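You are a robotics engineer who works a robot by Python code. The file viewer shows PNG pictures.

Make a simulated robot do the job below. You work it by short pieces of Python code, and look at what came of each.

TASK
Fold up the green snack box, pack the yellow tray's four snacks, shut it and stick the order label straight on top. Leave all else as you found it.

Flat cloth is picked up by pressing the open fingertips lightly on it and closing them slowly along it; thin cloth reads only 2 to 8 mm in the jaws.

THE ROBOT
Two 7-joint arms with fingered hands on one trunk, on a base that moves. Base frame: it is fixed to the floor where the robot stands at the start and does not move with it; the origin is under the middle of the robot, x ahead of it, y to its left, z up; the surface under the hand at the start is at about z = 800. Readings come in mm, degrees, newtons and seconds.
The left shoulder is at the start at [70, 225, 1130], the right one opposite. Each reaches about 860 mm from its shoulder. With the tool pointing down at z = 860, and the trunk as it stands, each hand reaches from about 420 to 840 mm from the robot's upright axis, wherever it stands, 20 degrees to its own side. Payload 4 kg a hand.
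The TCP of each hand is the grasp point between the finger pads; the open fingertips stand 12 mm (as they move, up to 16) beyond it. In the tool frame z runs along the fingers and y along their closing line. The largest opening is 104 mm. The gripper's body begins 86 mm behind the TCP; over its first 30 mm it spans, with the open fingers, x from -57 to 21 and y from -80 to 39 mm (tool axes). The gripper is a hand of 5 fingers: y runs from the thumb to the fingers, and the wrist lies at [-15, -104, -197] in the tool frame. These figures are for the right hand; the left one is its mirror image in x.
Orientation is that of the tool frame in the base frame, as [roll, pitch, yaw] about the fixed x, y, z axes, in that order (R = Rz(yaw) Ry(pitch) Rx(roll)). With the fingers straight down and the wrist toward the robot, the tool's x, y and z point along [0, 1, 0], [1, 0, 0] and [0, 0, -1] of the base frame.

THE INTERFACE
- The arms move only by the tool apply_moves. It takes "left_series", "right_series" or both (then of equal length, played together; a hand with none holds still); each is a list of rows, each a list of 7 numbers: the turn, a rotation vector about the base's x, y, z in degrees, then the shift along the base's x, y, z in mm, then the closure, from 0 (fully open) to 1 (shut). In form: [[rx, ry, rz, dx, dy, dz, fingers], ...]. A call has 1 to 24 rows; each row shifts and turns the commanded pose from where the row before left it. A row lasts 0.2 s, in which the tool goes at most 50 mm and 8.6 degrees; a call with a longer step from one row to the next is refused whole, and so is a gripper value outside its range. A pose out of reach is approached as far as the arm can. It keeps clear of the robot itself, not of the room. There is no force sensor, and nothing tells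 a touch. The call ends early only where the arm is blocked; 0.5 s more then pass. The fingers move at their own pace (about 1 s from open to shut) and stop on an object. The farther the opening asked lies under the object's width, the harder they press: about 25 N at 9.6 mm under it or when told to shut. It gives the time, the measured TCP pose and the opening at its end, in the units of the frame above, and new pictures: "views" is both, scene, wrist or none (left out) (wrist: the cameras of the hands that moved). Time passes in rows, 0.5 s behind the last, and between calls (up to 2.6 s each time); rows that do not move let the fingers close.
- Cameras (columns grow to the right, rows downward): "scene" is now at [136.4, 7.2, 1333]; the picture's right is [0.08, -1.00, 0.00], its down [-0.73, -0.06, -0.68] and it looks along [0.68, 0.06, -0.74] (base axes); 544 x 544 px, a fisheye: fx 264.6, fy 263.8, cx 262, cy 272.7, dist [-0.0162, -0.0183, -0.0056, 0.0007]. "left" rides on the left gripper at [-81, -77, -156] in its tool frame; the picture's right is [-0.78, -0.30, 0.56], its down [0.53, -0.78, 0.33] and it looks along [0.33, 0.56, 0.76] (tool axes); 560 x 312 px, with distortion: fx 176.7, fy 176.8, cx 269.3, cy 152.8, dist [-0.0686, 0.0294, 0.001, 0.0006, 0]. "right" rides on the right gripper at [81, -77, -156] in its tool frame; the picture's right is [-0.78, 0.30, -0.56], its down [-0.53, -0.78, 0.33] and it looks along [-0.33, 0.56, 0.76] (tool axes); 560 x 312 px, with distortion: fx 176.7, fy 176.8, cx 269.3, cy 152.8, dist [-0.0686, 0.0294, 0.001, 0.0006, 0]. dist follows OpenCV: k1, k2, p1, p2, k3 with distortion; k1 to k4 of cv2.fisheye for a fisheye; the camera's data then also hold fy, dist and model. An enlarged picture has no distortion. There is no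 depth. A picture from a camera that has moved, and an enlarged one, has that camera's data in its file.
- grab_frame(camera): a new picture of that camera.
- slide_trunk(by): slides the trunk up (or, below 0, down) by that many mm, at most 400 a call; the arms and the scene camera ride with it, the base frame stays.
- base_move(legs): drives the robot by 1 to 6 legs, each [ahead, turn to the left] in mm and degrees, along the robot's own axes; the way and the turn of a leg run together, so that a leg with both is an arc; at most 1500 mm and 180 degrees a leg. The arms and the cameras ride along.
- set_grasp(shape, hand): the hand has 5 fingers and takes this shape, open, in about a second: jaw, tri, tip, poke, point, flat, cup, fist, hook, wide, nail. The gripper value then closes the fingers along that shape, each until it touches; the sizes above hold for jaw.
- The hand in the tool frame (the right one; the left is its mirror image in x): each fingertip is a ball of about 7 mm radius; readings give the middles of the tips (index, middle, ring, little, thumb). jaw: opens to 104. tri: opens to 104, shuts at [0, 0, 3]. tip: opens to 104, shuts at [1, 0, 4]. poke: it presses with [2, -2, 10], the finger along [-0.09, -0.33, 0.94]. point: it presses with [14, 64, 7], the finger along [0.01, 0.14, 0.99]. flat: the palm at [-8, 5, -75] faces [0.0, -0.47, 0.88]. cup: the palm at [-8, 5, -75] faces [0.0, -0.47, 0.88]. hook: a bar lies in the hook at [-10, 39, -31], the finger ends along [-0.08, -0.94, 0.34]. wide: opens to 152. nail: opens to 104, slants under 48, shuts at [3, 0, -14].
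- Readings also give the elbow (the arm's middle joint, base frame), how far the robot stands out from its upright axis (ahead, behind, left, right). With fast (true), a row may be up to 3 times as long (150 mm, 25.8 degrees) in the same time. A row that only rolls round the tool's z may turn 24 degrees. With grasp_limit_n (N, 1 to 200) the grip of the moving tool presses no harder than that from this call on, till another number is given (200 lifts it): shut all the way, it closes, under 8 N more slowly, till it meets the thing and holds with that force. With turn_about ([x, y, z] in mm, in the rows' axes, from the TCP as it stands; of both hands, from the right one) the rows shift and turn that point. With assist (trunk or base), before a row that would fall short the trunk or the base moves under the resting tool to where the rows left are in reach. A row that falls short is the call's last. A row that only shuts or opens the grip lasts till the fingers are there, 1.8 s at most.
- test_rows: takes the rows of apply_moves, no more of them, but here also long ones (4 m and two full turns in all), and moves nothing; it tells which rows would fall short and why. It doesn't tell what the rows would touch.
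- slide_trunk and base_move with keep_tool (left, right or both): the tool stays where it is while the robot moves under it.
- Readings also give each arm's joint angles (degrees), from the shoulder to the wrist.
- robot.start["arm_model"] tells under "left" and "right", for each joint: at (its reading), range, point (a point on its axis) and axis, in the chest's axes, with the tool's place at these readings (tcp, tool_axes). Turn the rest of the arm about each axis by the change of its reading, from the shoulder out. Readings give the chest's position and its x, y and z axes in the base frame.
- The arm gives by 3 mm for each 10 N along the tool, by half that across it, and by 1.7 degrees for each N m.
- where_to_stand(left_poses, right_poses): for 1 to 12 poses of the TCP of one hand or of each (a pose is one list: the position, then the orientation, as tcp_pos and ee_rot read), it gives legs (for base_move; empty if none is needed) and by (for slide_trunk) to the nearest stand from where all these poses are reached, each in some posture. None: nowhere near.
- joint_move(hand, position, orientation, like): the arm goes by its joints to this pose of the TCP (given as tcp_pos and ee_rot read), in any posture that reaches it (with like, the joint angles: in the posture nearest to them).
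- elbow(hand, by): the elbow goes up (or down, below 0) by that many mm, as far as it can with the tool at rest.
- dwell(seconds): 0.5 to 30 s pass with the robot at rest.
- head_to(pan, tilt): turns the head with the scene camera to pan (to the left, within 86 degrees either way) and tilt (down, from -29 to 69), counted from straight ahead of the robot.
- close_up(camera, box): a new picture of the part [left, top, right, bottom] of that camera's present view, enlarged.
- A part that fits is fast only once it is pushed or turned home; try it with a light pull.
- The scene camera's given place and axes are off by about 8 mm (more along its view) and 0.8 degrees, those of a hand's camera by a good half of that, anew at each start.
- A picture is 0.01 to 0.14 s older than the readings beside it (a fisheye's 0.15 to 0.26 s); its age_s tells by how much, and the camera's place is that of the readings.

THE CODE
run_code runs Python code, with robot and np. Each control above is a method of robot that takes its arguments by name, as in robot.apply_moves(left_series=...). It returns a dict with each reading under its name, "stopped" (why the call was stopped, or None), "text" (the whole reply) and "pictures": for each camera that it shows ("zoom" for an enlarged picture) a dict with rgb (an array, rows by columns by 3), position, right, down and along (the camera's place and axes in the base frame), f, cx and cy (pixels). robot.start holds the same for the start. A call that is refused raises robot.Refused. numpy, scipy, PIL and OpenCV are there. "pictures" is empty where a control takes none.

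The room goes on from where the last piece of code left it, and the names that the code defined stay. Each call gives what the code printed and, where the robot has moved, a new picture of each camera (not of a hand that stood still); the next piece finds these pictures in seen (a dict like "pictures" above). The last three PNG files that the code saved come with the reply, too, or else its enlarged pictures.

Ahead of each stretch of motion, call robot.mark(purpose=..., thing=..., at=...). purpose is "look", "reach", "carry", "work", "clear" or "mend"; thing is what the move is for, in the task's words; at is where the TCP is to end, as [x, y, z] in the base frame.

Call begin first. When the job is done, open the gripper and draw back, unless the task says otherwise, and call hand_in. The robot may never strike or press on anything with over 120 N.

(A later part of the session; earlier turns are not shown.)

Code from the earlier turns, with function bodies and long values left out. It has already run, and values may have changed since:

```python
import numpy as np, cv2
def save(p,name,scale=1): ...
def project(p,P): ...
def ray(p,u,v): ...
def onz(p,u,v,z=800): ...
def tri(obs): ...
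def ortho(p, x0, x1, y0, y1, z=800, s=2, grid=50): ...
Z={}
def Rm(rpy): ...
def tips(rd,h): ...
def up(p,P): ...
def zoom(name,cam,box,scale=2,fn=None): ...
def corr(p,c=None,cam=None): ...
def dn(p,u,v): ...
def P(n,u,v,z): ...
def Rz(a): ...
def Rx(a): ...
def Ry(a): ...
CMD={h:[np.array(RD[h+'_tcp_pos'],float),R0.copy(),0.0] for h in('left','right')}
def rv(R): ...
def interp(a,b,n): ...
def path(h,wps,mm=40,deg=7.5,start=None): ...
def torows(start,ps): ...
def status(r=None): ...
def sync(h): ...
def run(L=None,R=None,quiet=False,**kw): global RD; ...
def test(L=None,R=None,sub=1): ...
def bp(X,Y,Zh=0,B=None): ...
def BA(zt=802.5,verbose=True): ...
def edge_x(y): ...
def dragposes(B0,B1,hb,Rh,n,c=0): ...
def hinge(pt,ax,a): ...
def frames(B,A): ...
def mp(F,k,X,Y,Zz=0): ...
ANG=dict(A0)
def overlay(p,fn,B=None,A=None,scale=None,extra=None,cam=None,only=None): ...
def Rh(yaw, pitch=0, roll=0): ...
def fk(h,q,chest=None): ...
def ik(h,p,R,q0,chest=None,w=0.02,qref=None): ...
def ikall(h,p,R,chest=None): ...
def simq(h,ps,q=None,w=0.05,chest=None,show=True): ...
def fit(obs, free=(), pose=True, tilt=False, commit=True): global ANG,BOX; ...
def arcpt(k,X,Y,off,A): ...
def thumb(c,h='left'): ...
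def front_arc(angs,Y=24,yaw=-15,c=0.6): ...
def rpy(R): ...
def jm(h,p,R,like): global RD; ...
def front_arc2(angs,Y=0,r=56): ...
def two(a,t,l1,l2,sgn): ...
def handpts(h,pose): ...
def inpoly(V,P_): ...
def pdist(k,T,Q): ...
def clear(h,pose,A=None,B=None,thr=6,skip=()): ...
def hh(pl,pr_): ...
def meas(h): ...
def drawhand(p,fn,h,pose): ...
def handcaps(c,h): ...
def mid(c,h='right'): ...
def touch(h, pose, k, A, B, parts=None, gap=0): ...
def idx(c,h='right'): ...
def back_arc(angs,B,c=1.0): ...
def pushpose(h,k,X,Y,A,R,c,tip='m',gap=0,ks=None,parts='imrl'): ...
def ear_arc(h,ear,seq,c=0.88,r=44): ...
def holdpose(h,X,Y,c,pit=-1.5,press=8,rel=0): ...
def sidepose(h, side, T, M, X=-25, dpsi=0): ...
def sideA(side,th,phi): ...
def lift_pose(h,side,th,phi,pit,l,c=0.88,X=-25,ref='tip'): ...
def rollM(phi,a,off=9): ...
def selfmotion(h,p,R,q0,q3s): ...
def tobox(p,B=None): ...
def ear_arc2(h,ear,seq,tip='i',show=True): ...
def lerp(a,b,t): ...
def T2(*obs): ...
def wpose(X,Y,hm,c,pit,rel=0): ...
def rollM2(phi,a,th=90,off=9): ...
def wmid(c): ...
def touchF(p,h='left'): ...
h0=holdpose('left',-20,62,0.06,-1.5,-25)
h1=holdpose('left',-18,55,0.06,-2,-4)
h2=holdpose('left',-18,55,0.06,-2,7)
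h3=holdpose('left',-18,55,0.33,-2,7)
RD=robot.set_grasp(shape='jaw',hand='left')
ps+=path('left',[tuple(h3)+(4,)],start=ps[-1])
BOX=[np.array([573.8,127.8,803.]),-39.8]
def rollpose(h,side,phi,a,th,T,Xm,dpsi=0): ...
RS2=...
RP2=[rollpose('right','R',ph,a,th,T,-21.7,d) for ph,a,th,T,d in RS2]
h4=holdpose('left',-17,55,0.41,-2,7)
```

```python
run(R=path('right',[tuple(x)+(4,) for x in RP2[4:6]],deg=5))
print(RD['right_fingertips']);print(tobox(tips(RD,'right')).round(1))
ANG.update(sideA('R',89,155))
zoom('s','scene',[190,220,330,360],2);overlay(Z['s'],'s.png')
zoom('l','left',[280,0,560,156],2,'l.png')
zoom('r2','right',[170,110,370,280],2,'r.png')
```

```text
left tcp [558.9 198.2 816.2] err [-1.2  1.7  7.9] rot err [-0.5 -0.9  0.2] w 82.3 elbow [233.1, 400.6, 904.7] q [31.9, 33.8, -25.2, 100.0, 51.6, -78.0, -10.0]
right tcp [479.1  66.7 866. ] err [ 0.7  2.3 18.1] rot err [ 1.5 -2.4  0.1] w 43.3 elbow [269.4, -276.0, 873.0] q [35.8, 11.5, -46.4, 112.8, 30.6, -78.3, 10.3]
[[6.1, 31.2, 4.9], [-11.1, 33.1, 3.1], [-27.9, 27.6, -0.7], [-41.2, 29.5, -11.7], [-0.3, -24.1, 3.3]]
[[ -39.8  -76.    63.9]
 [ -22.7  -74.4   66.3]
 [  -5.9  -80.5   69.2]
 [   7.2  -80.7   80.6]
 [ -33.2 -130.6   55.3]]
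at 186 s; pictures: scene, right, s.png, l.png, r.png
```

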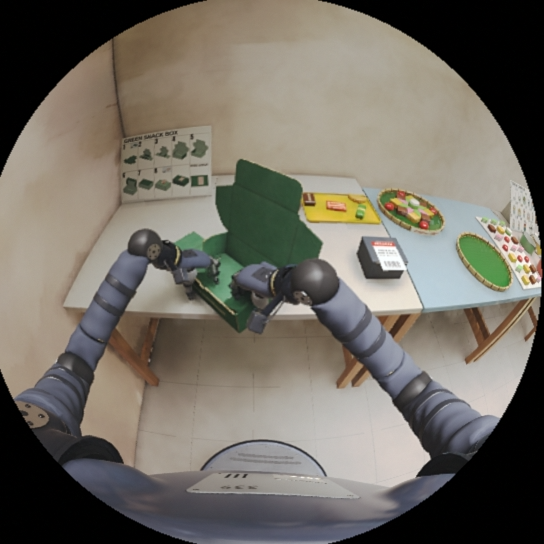

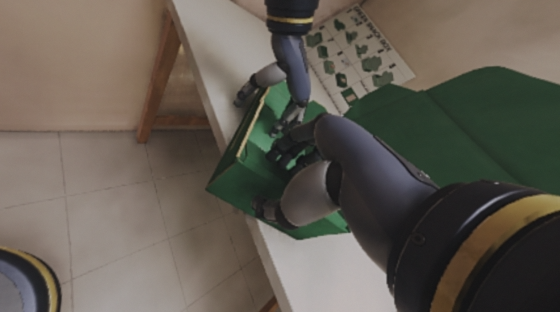

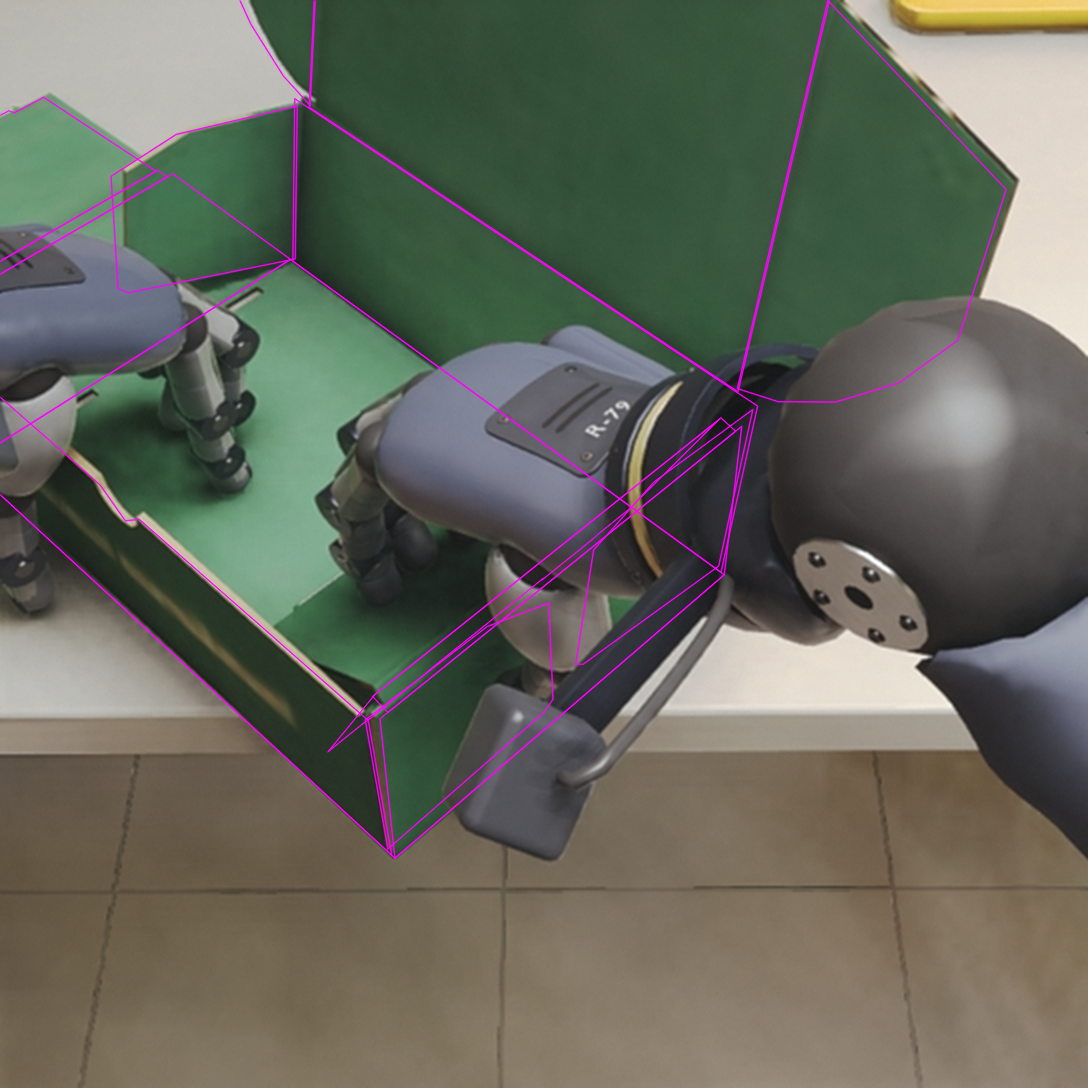

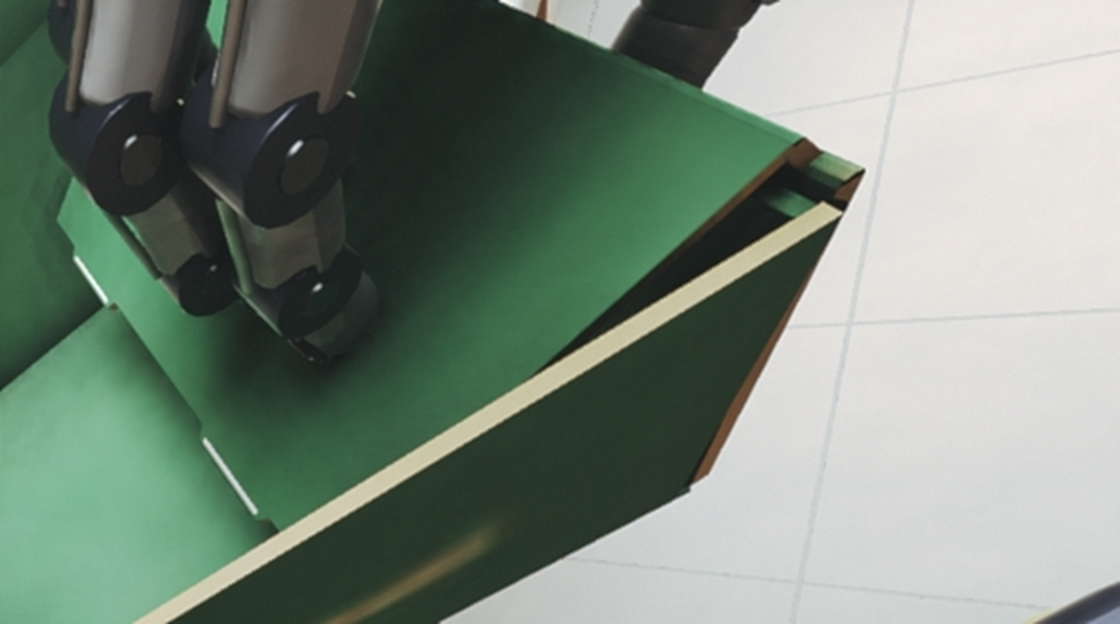

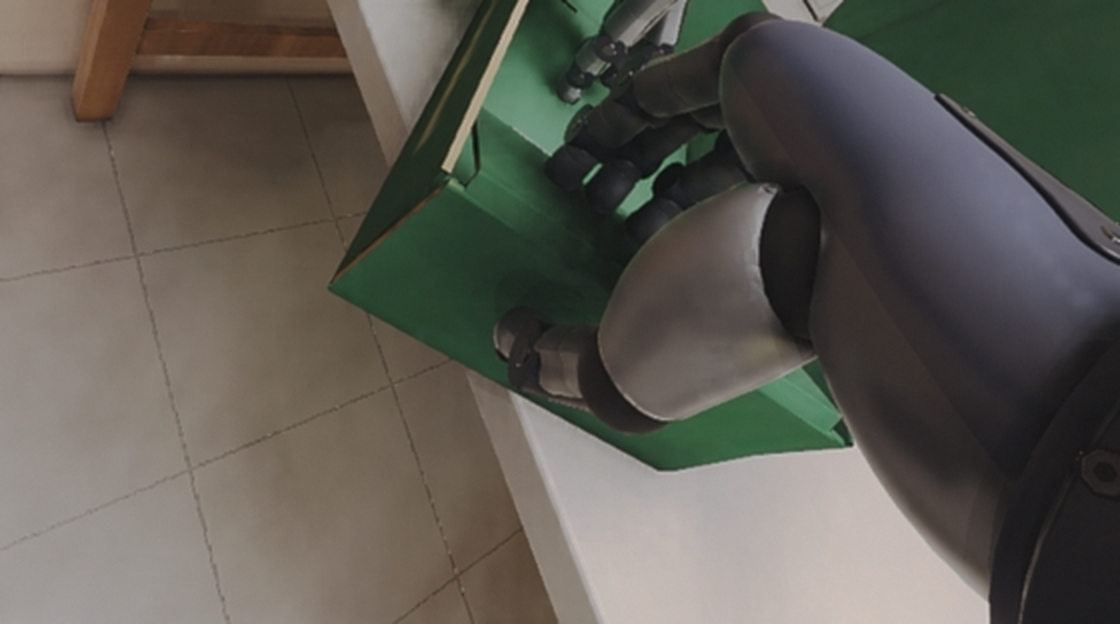

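```python
print(RD['left_fingertips'])
zoom('l3','left',[455,20,515,70],2,'l.png')
zoom('r3','right',[262,195,312,245],2,'r.png')
zoom('r4','right',[200,145,250,185],2,'s.png')
```

```text
[[-5.6, 40.5, 7.1], [11.0, 44.3, 3.6], [28.0, 43.1, -1.2], [42.6, 44.6, -14.0], [0.6, -41.2, 3.5]]
at 190 s; pictures: l.png, r.png, s.png
```

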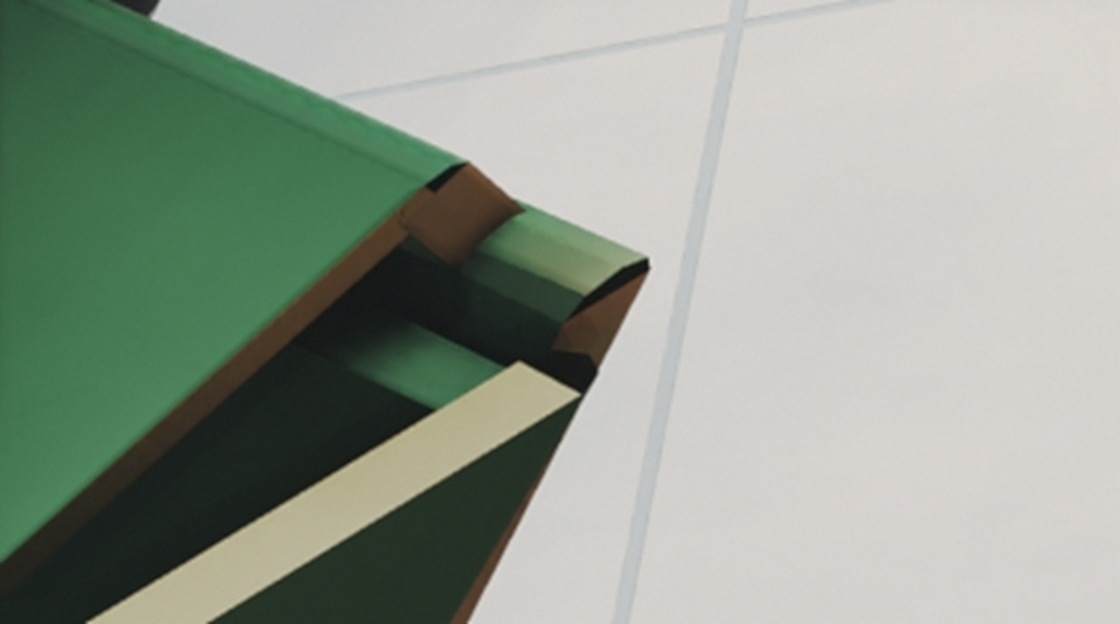

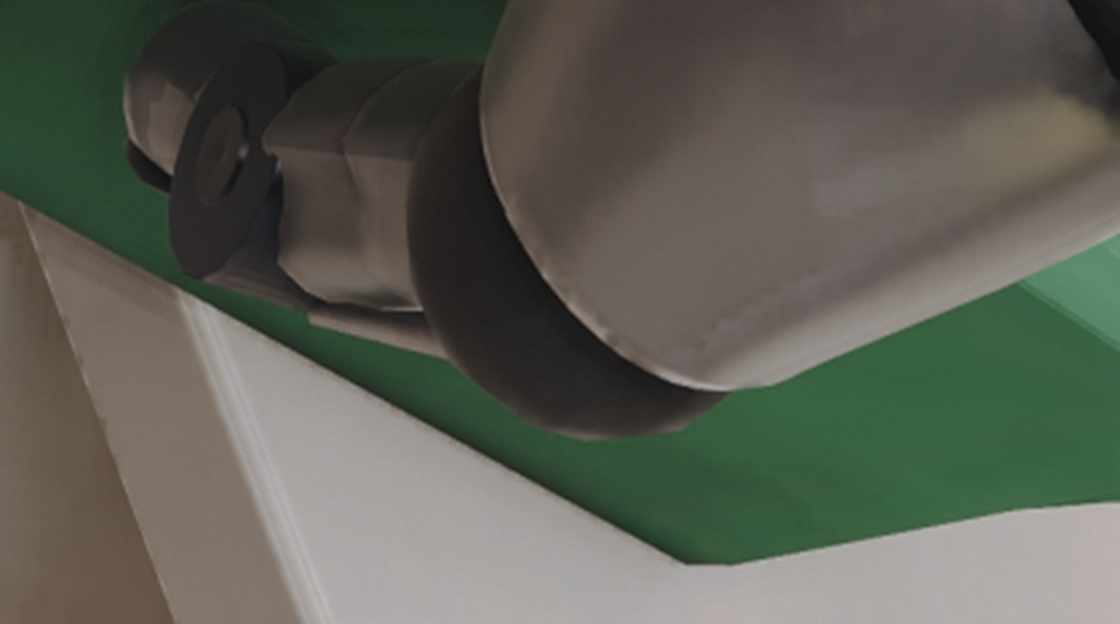

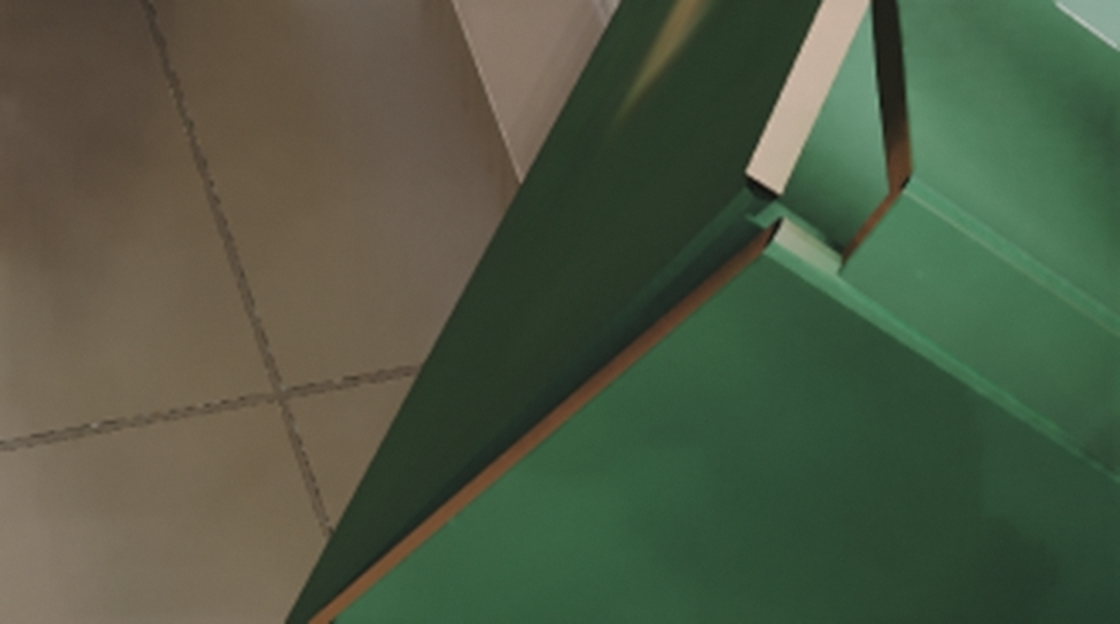

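```python
def onX(n,u,v,X):
    p=corr(Z[n]);d=ray(p,*dn(p,u,v));o=tobox(p['position']);d=d@Rz(BOX[1]);return o+d*(X-o[0])/d[0]
def sh(q): return np.array([q[1]+117.5,q[2]]).round(1)
for n,pts in dict(r4=[(842,272),(905,188),(910,175),(897,0),(770,245),(320,622)],l3=[(520,208),(467,165),(455,265),(402,232),(402,210),(0,562),(648,268),(470,622)]).items():
    print(n,[tuple(sh(onX(n,u,v,X))) for (u,v),X in zip(pts,[-74]*(len(pts)-2)+[-78]*2)])
zoom('r5','right',[305,205,345,240],2,'r.png')
```

```text
r4 [(np.float64(3.2), np.float64(77.2)), (np.float64(7.0), np.float64(82.0)), (np.float64(8.0), np.float64(82.0)), (np.float64(34.3), np.float64(66.9)), (np.float64(3.6), np.float64(75.3)), (np.float64(4.9), np.float64(8.6))]
l3 [(np.float64(4.9), np.float64(81.2)), (np.float64(7.8), np.float64(85.7)), (np.float64(6.5), np.float64(80.2)), (np.float64(9.3), np.float64(84.2)), (np.float64(9.7), np.float64(85.5)), (np.float64(21.2), np.float64(79.8)), (np.float64(4.0), np.float64(79.9)), (np.float64(3.4), np.float64(61.2))]
at 192 s; pictures: r.png
```

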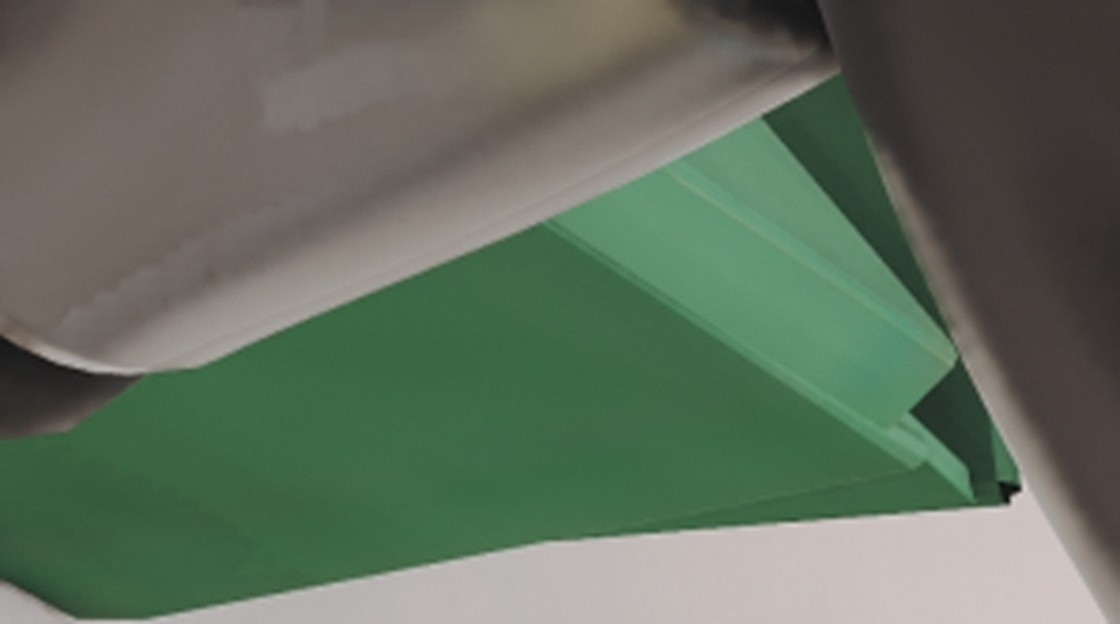

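```python
def wmid(c):
    y=7+75.5*(1-c);return np.array([11.2,y,np.interp(y,[59,64.6,72,82],[3.8,1.5,-5,-11.3])])
ease=lerp(RP2[2],RP2[3],0.25)
robot.mark(purpose='mend',thing='green snack box: ease the blocked inner wall',at=[float(v) for v in ease[0]])
run(R=path('right',[(CMD['right'][0]+[0,0,6],None,0.6,6),tuple(ease)+(7,)],deg=7))
print(RD['right_fingertips']);print(tobox(tips(RD,'right')).round(1))
u0=holdpose('left',-20,55,0.15,-2,-6);u1=holdpose('left',-16,60,0.05,-1,-70);u2=wpose(46,122,112,0.0,0)
robot.mark(purpose='reach',thing='green snack box: back-left ear and front wall',at=[float(v) for v in u2[0]])
ps=path('left',[tuple(u0)+(9,),tuple(u1)+(25,),(u1[0]+[0,0,18]+Rz(BOX[1])@[8,14,0],u2[1],0,25),tuple(u2)+(30,)])
ANG.update(F=79,B=80,eBL=73)
for x in ps: print(tobox(x[0]).round(),clear('left',x,thr=3,skip=('base',)))
run(L=ps)
RD=robot.set_grasp(shape='wide',hand='left');CMD['left'][2]=0.0
zoom('s','scene',[150,180,310,340],2);ANG.update(sideA('R',89,112));overlay(Z['s'],'s.png')
zoom('l','left',[180,0,560,270],2);overlay(Z['l'],'l.png')
```

```text
left tcp [559.7 197.9 816.2] err [-0.4  1.4  7.9] rot err [-0.6 -0.8  0.1] w 77.5 elbow [231.6, 400.5, 899.8] q [31.9, 33.8, -25.1, 100.2, 51.8, -78.0, -10.0]
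right tcp [481.4  66.3 863.6] err [-1.  -1.6  0.3] rot err [-0.1  0.1  0.2] w 44.4 elbow [223.0, -317.0, 851.8] q [26.5, 18.9, -45.0, 117.3, 29.8, -54.6, 6.6]
[[5.6, 28.8, 3.6], [-10.3, 28.7, 3.8], [-27.1, 28.9, 0.2], [-41.5, 30.5, -12.1], [0.0, -30.2, 3.0]]
[[ -38.2  -79.5   70.9]
 [ -22.3  -78.9   70.7]
 [  -5.4  -79.8   73.9]
 [   9.1  -83.7   85.6]
 [ -30.7 -131.7   43.8]]
[-60.  44.  10.] F:t0(out)-9,t1(out)1 | TABLE:m3 -0
[-66.  44.  14.] F:t0(out)-2
[-71.  44.  19.] 
[-71.  46.  40.] 
[-72.  47.  61.] 
[-72.  49.  82.] 
[-64.  63. 100.] 
[-50.  87. 100.] 
[-36. 111. 101.] 
left tcp [617.6 237.9 904. ] err [0.9 1.6 0.3] rot err [0.3 0.2 0. ] w 101.9 elbow [286.0, 401.6, 955.0] q [47.4, 33.7, -23.5, 88.4, 58.6, -85.5, -15.6]
right tcp [483.   66.9 863.7] err [ 0.6 -1.   0.4] rot err [-0.1  0.3  0.4] w 41.7 elbow [224.9, -318.9, 851.2] q [26.5, 18.9, -45.0, 117.3, 29.8, -54.5, 6.6]
at 197 s; pictures: scene, right, left, s.png, l.png
```

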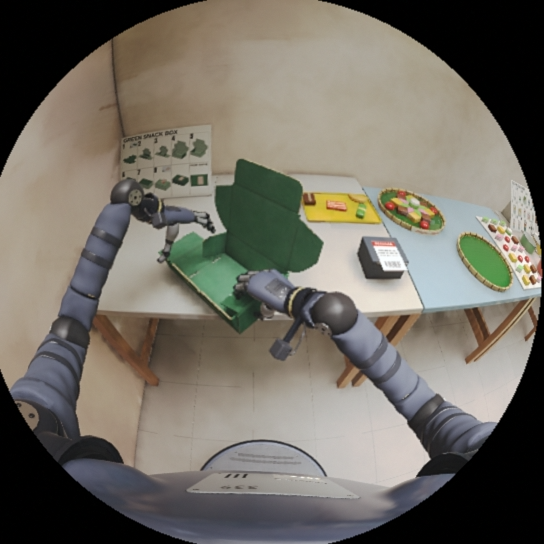

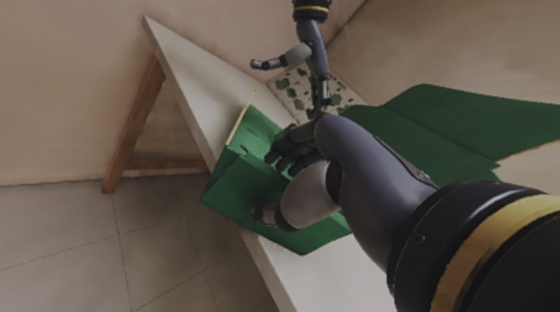

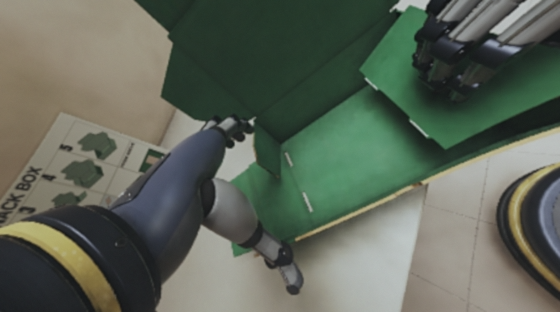

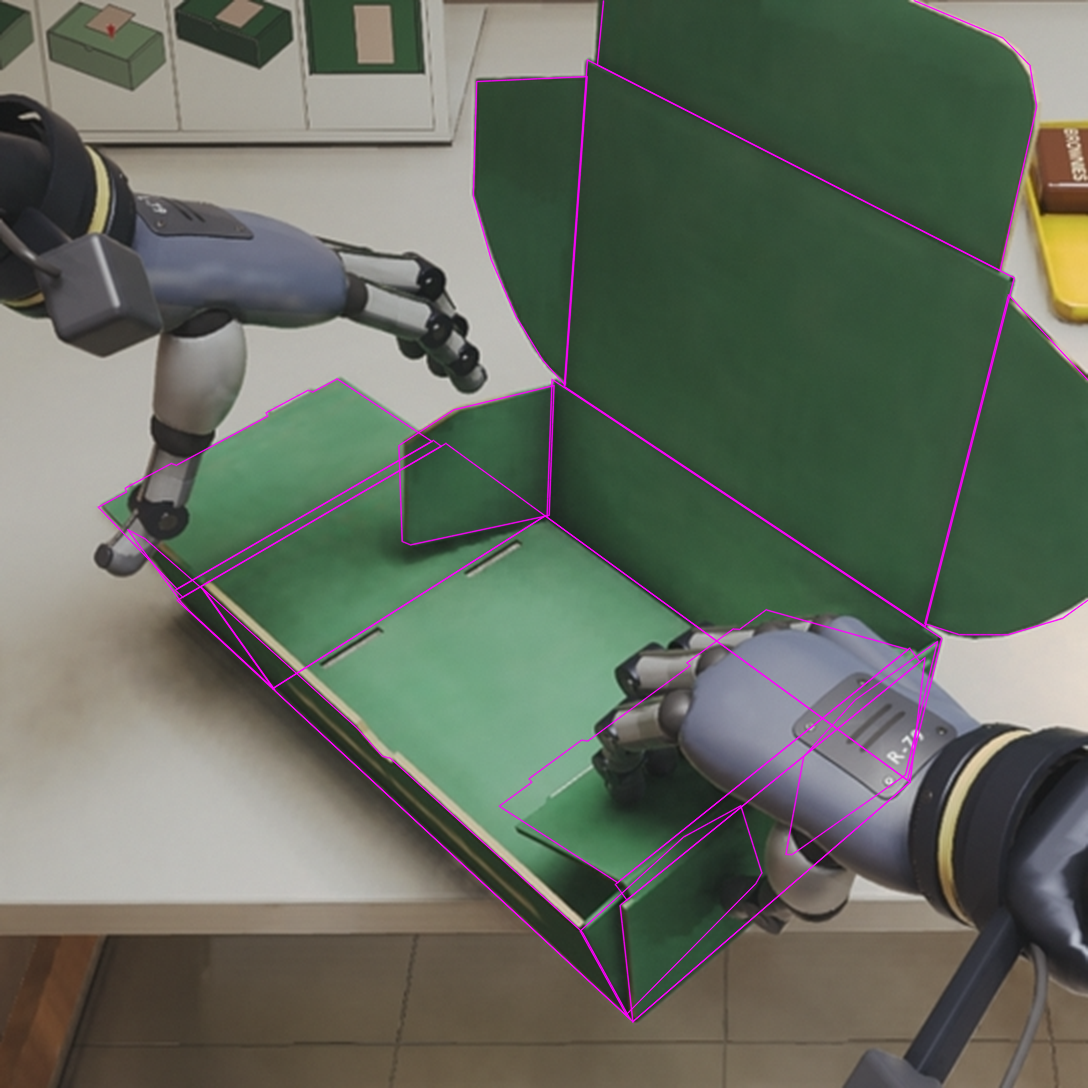

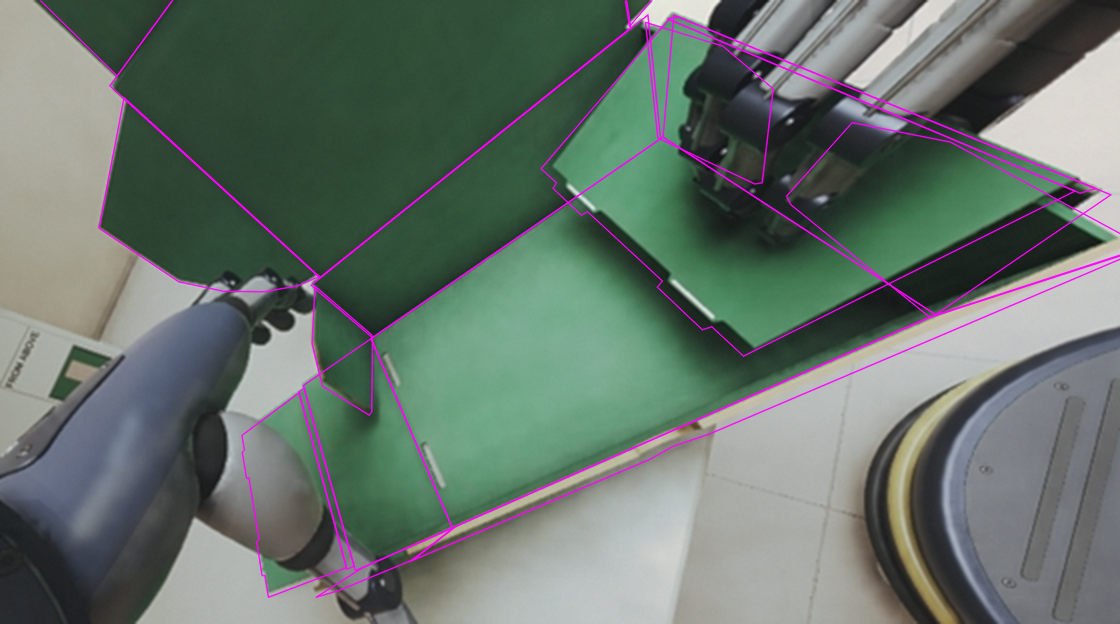

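```python
c=0.14
A_=wpose(56.5,124,95,c,-1);B_=wpose(56.5,124,80.5,c,-3);C_=wpose(41,119,74.5,c,-4);D_=wpose(41,119,74.5,c,5,rel=3)
robot.mark(purpose='mend',thing='green snack box: draw the long walls upright so the ears drop under the fold',at=[float(v) for v in D_[0]])
run(L=path('left',[tuple(A_)+(7,),tuple(B_)+(5,),tuple(C_)+(4,),tuple(D_)+(4,)],deg=3))
print(RD['left_fingertips']);print(tobox(tips(RD,'left')).round(1))
ANG.update(B=91,eBL=82,F=81);ANG.update(sideA('R',89,119))
zoom('s','scene',[150,180,310,340],2);overlay(Z['s'],'s.png')
zoom('l','left',[180,0,560,270],2);overlay(Z['l'],'l.png')
zoom('r2','right',[200,20,360,170],2,'r.png')
```

```text
left tcp [618.  226.4 871.8] err [ 0.3 -0.3  5.5] rot err [-0.3 -0.5  0.2] w 131.5 elbow [261.5, 402.3, 929.6] q [39.7, 33.7, -21.6, 92.0, 55.8, -76.0, -14.0]
right tcp [482.7  67.  863.7] err [ 0.3 -0.9  0.4] rot err [-0.   0.1  0.2] w 42.0 elbow [224.9, -318.9, 851.2] q [26.5, 18.9, -45.0, 117.2, 29.8, -54.4, 6.5]
[[-6.2, 72.8, -6.2], [11.2, 73.7, -4.9], [27.1, 73.3, -8.4], [42.8, 69.4, -28.2], [0.4, -72.6, -5.8]]
[[  42.9  101.8   82.1]
 [  43.   119.3   80.9]
 [  41.4  135.1   84.4]
 [  34.7  150.4  103.7]
 [-101.9  100.4   67.5]]
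at 201 s; pictures: scene, left, s.png, l.png, r.png
```

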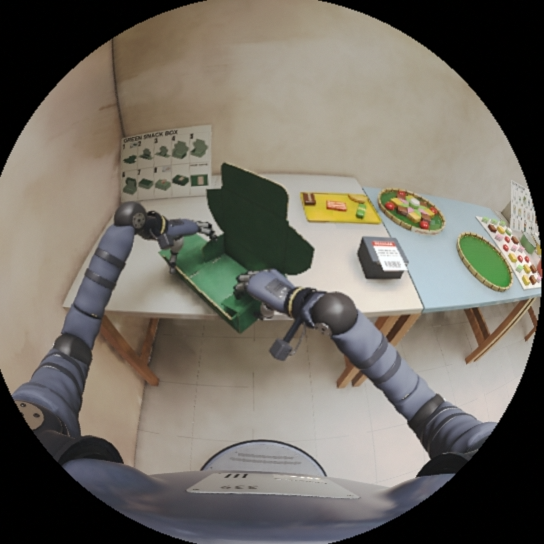

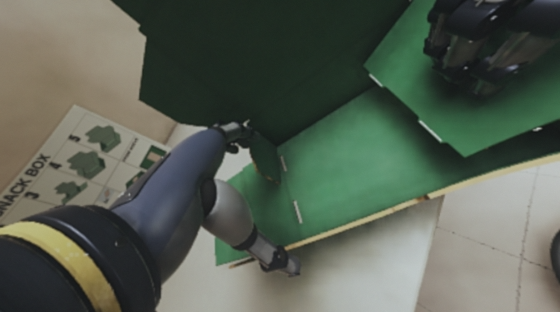

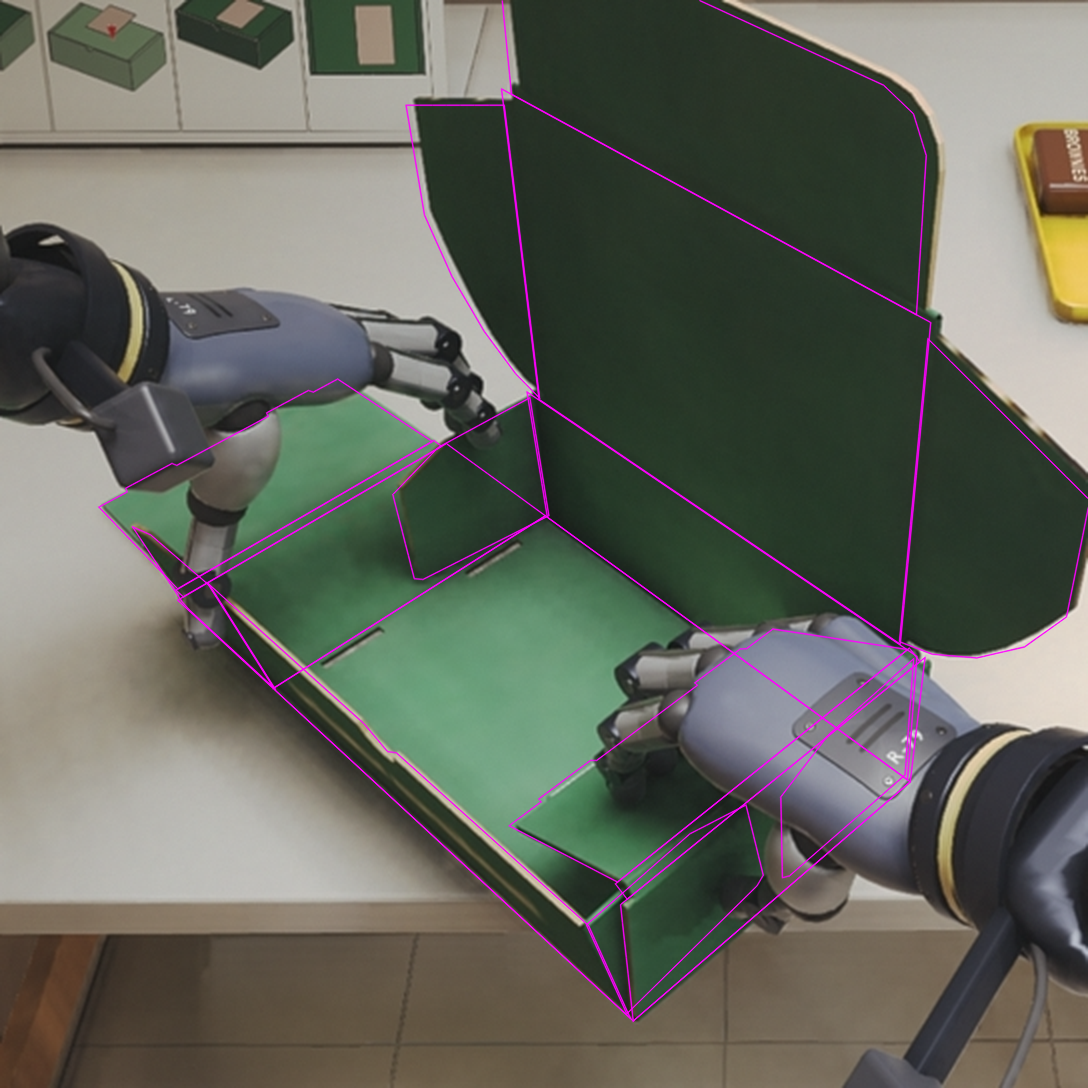

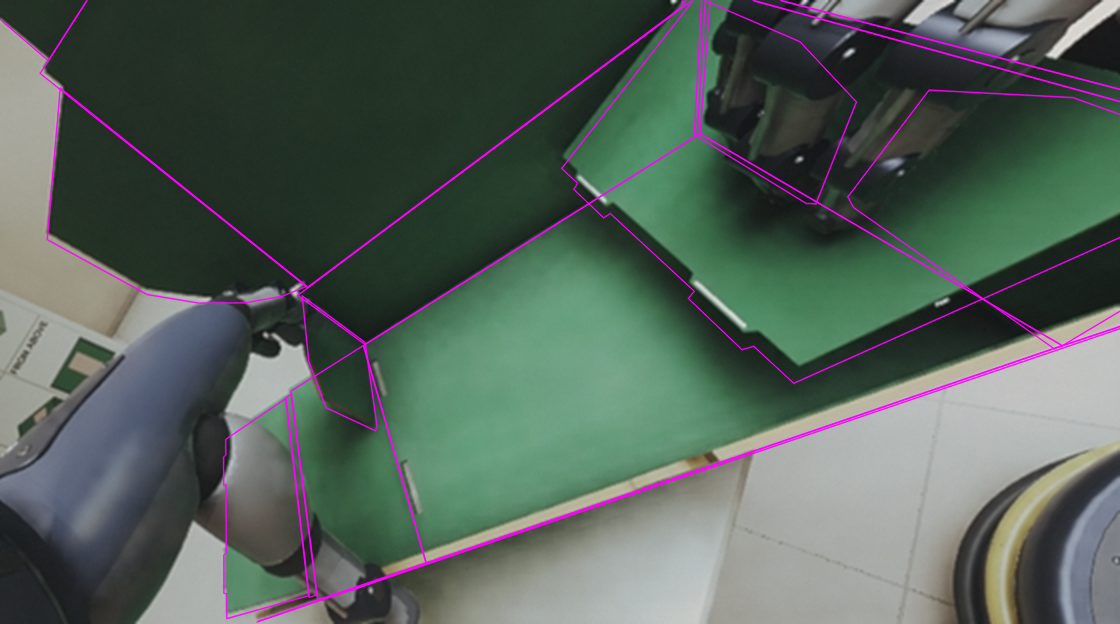

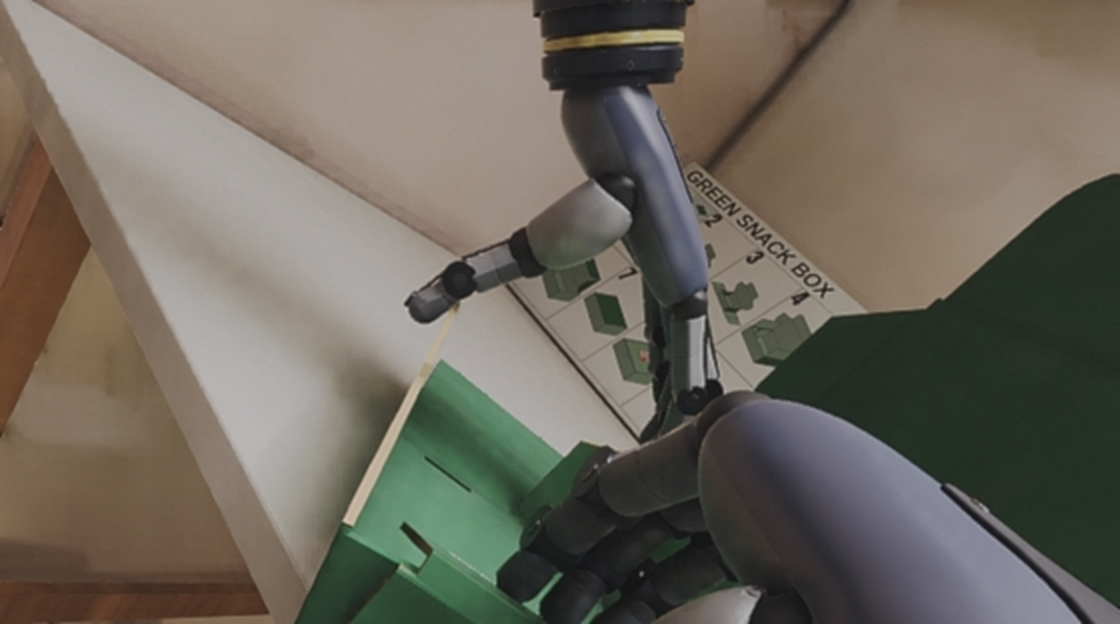

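```python
E_=wpose(40.5,119,74.5,c,5.5,rel=19.5)
ps=[wpose(41-0.5*t,119,74.5,c,5+0.5*t,rel=3+16.5*t) for t in (0.25,0.5,0.7,0.85,1)]
run(L=ps)
print(RD['left_fingertips']);print(tobox(tips(RD,'left')).round(1))
ANG.update(B=90,F=88)
zoom('s','scene',[150,180,310,340],2);overlay(Z['s'],'s.png')
zoom('l','left',[180,0,560,270],2,'l.png')
zoom('r2','right',[180,20,380,240],2,'r.png')
```

```text
left tcp [612.4 208.6 870.4] err [1.9 1.1 4.7] rot err [-0.4 -0.7  0.1] w 130.7 elbow [255.1, 387.3, 910.0] q [36.1, 31.2, -22.9, 101.1, 39.0, -77.6, 8.3]
right tcp [480.7  66.4 864.4] err [-1.7 -1.5  1.1] rot err [-0.1  0.1  0.1] w 42.8 elbow [224.9, -318.9, 851.2] q [26.4, 19.0, -45.0, 117.3, 29.8, -54.4, 6.6]
[[-6.2, 72.8, -6.2], [11.1, 72.8, -3.7], [27.1, 73.3, -8.4], [42.8, 69.4, -28.2], [0.4, -72.6, -5.8]]
[[ 47.5 105.   81.6]
 [ 42.  121.4  79. ]
 [ 36.6 136.5  83.7]
 [ 25.6 149.3 103. ]
 [-90.8  62.7  65.2]]
at 202 s; pictures: scene, left, s.png, l.png, r.png
```

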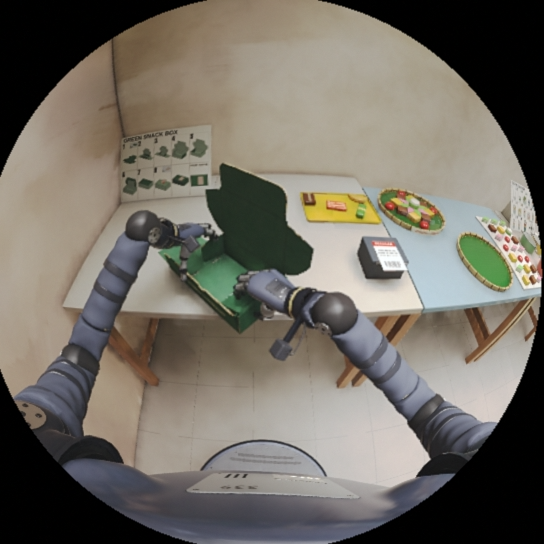

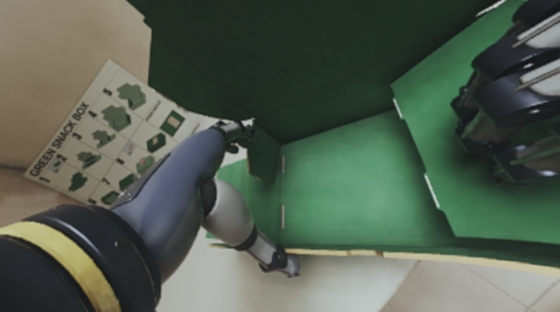

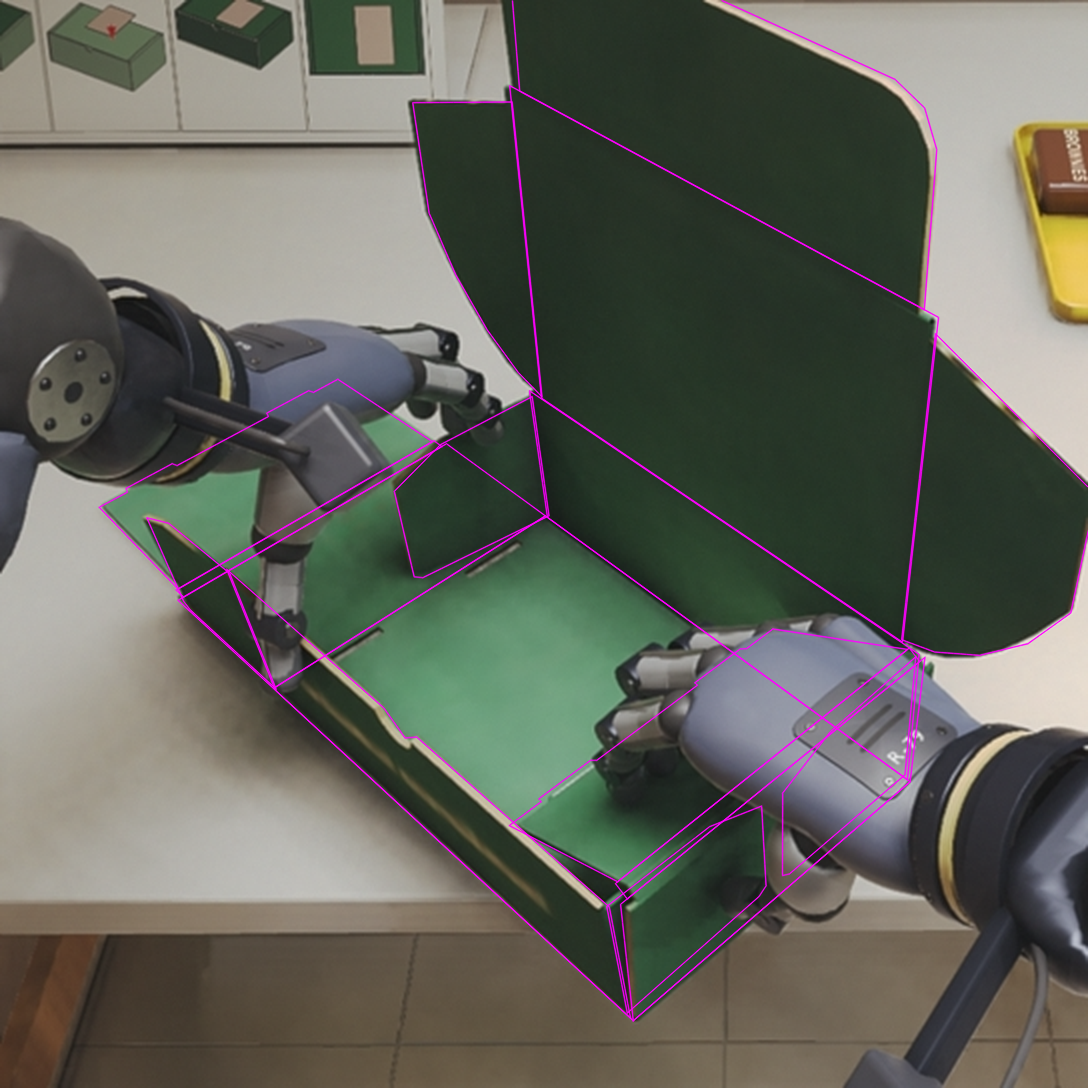

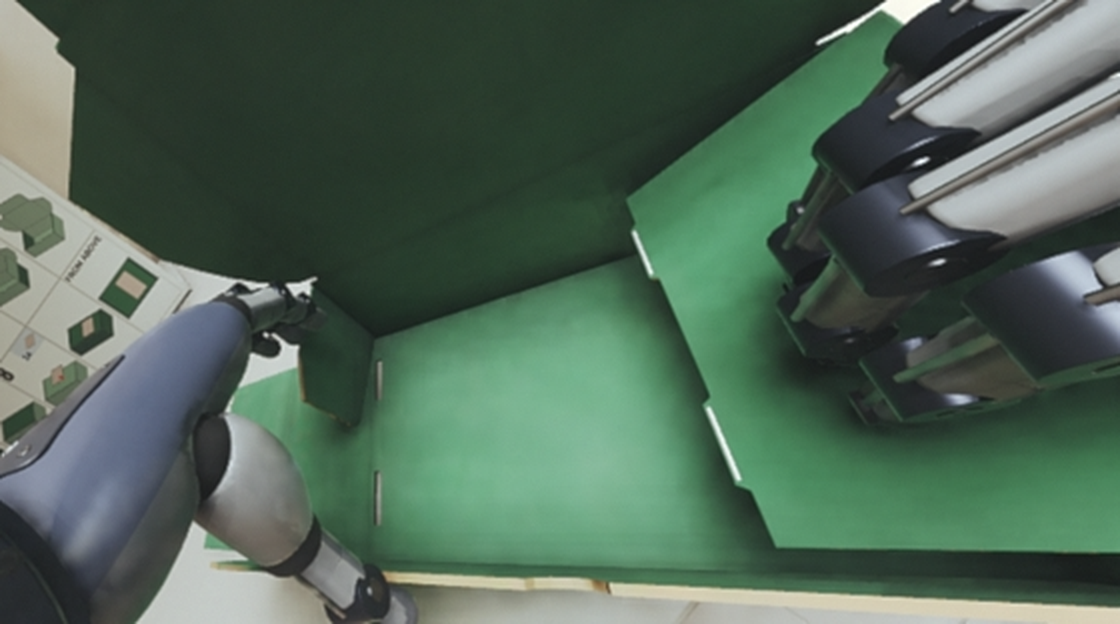

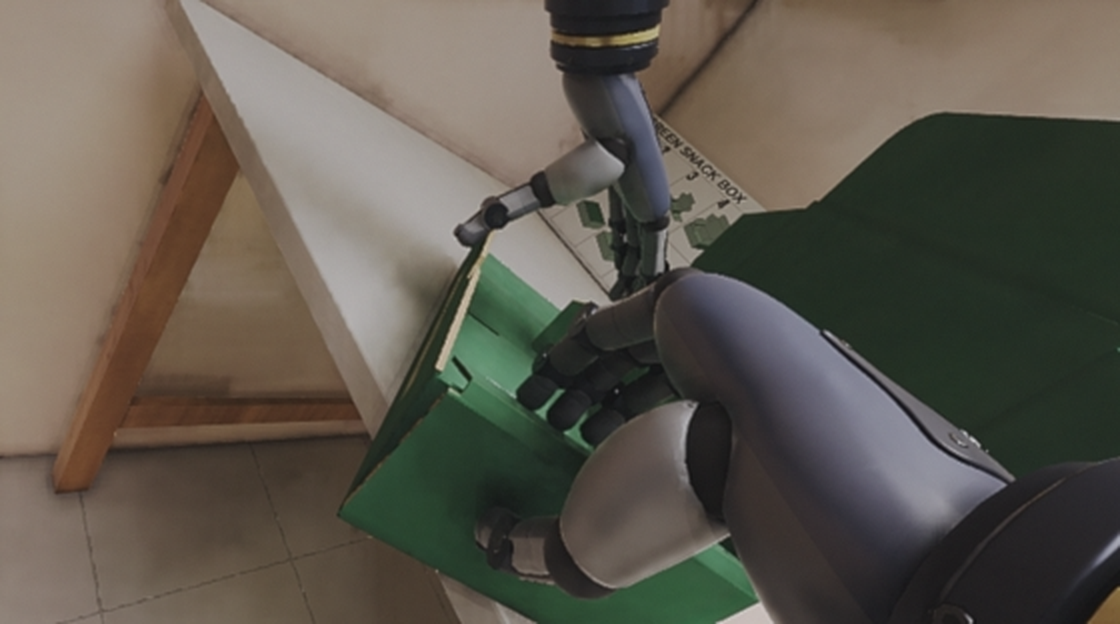

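```python
RS3=[(135,38.5,88,(-11.5,44),0.5),(150,39,89,(-10,42),0),(163,39.5,90,(-9,40.5),0),(174,40,90,(-9,39),0)]
RP3=[rollpose('right','R',ph,a,th,T,-22,d) for ph,a,th,T,d in RS3]
for x in RP3: print(tobox(x[0]).round(1),rpy(x[1]).round(1),round(x[2],2),hh(CMD['left'],x),clear('right',x,thr=3,skip=('SR','IR','TR','eFR','eBR')))
robot.mark(purpose='work',thing='green snack box: right inner wall',at=[float(v) for v in RP3[-1][0]])
run(R=path('right',[tuple(x)+(4,) for x in RP3[:2]],deg=5))
print(RD['right_fingertips']);print(tobox(tips(RD,'right')).round(1))
ANG.update(sideA('R',89,150))
zoom('s','scene',[190,220,330,360],2);overlay(Z['s'],'s.png')
zoom('l','left',[300,60,560,290],2,'l.png')
zoom('r2','right',[170,110,370,280],2,'r.png')
```

```text
[ -32.8 -105.6   55.4] [159.5  -0.  140.7] 0.64 cam-i1 88 
[ -33.  -106.9   49.6] [166.4   0.  140.2] 0.72 cam-i1 86 
[ -33.  -109.1   45.3] [172.6   0.  140.2] 0.79 cam-i1 86 
[ -33.  -112.4   42.4] [176.4   0.  140.2] 0.86 cam-palm 87 
left tcp [611.  208.7 869.2] err [0.5 1.2 3.5] rot err [-0.3 -0.6  0.1] w 131.7 elbow [255.1, 387.3, 910.0] q [36.1, 31.2, -22.9, 101.0, 38.9, -77.6, 8.3]
right tcp [478.9  66.7 854.2] err [-1.1 -0.1  1.6] rot err [-0.1 -0.   0.1] w 29.6 elbow [263.8, -290.3, 868.4] q [33.8, 14.1, -47.4, 113.7, 30.2, -72.6, 10.9]
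[[5.9, 20.8, 3.9], [-10.5, 22.5, 4.2], [-26.8, 22.6, -0.1], [-42.5, 20.4, -11.7], [-0.5, -20.0, 1.9]]
[[ -39.7  -86.6   52.3]
 [ -23.3  -84.8   52.4]
 [  -7.   -85.7   56.6]
 [   8.6  -90.5   67.4]
 [ -33.3 -126.7   44.7]]
at 204 s; pictures: scene, right, s.png, l.png, r.png
```

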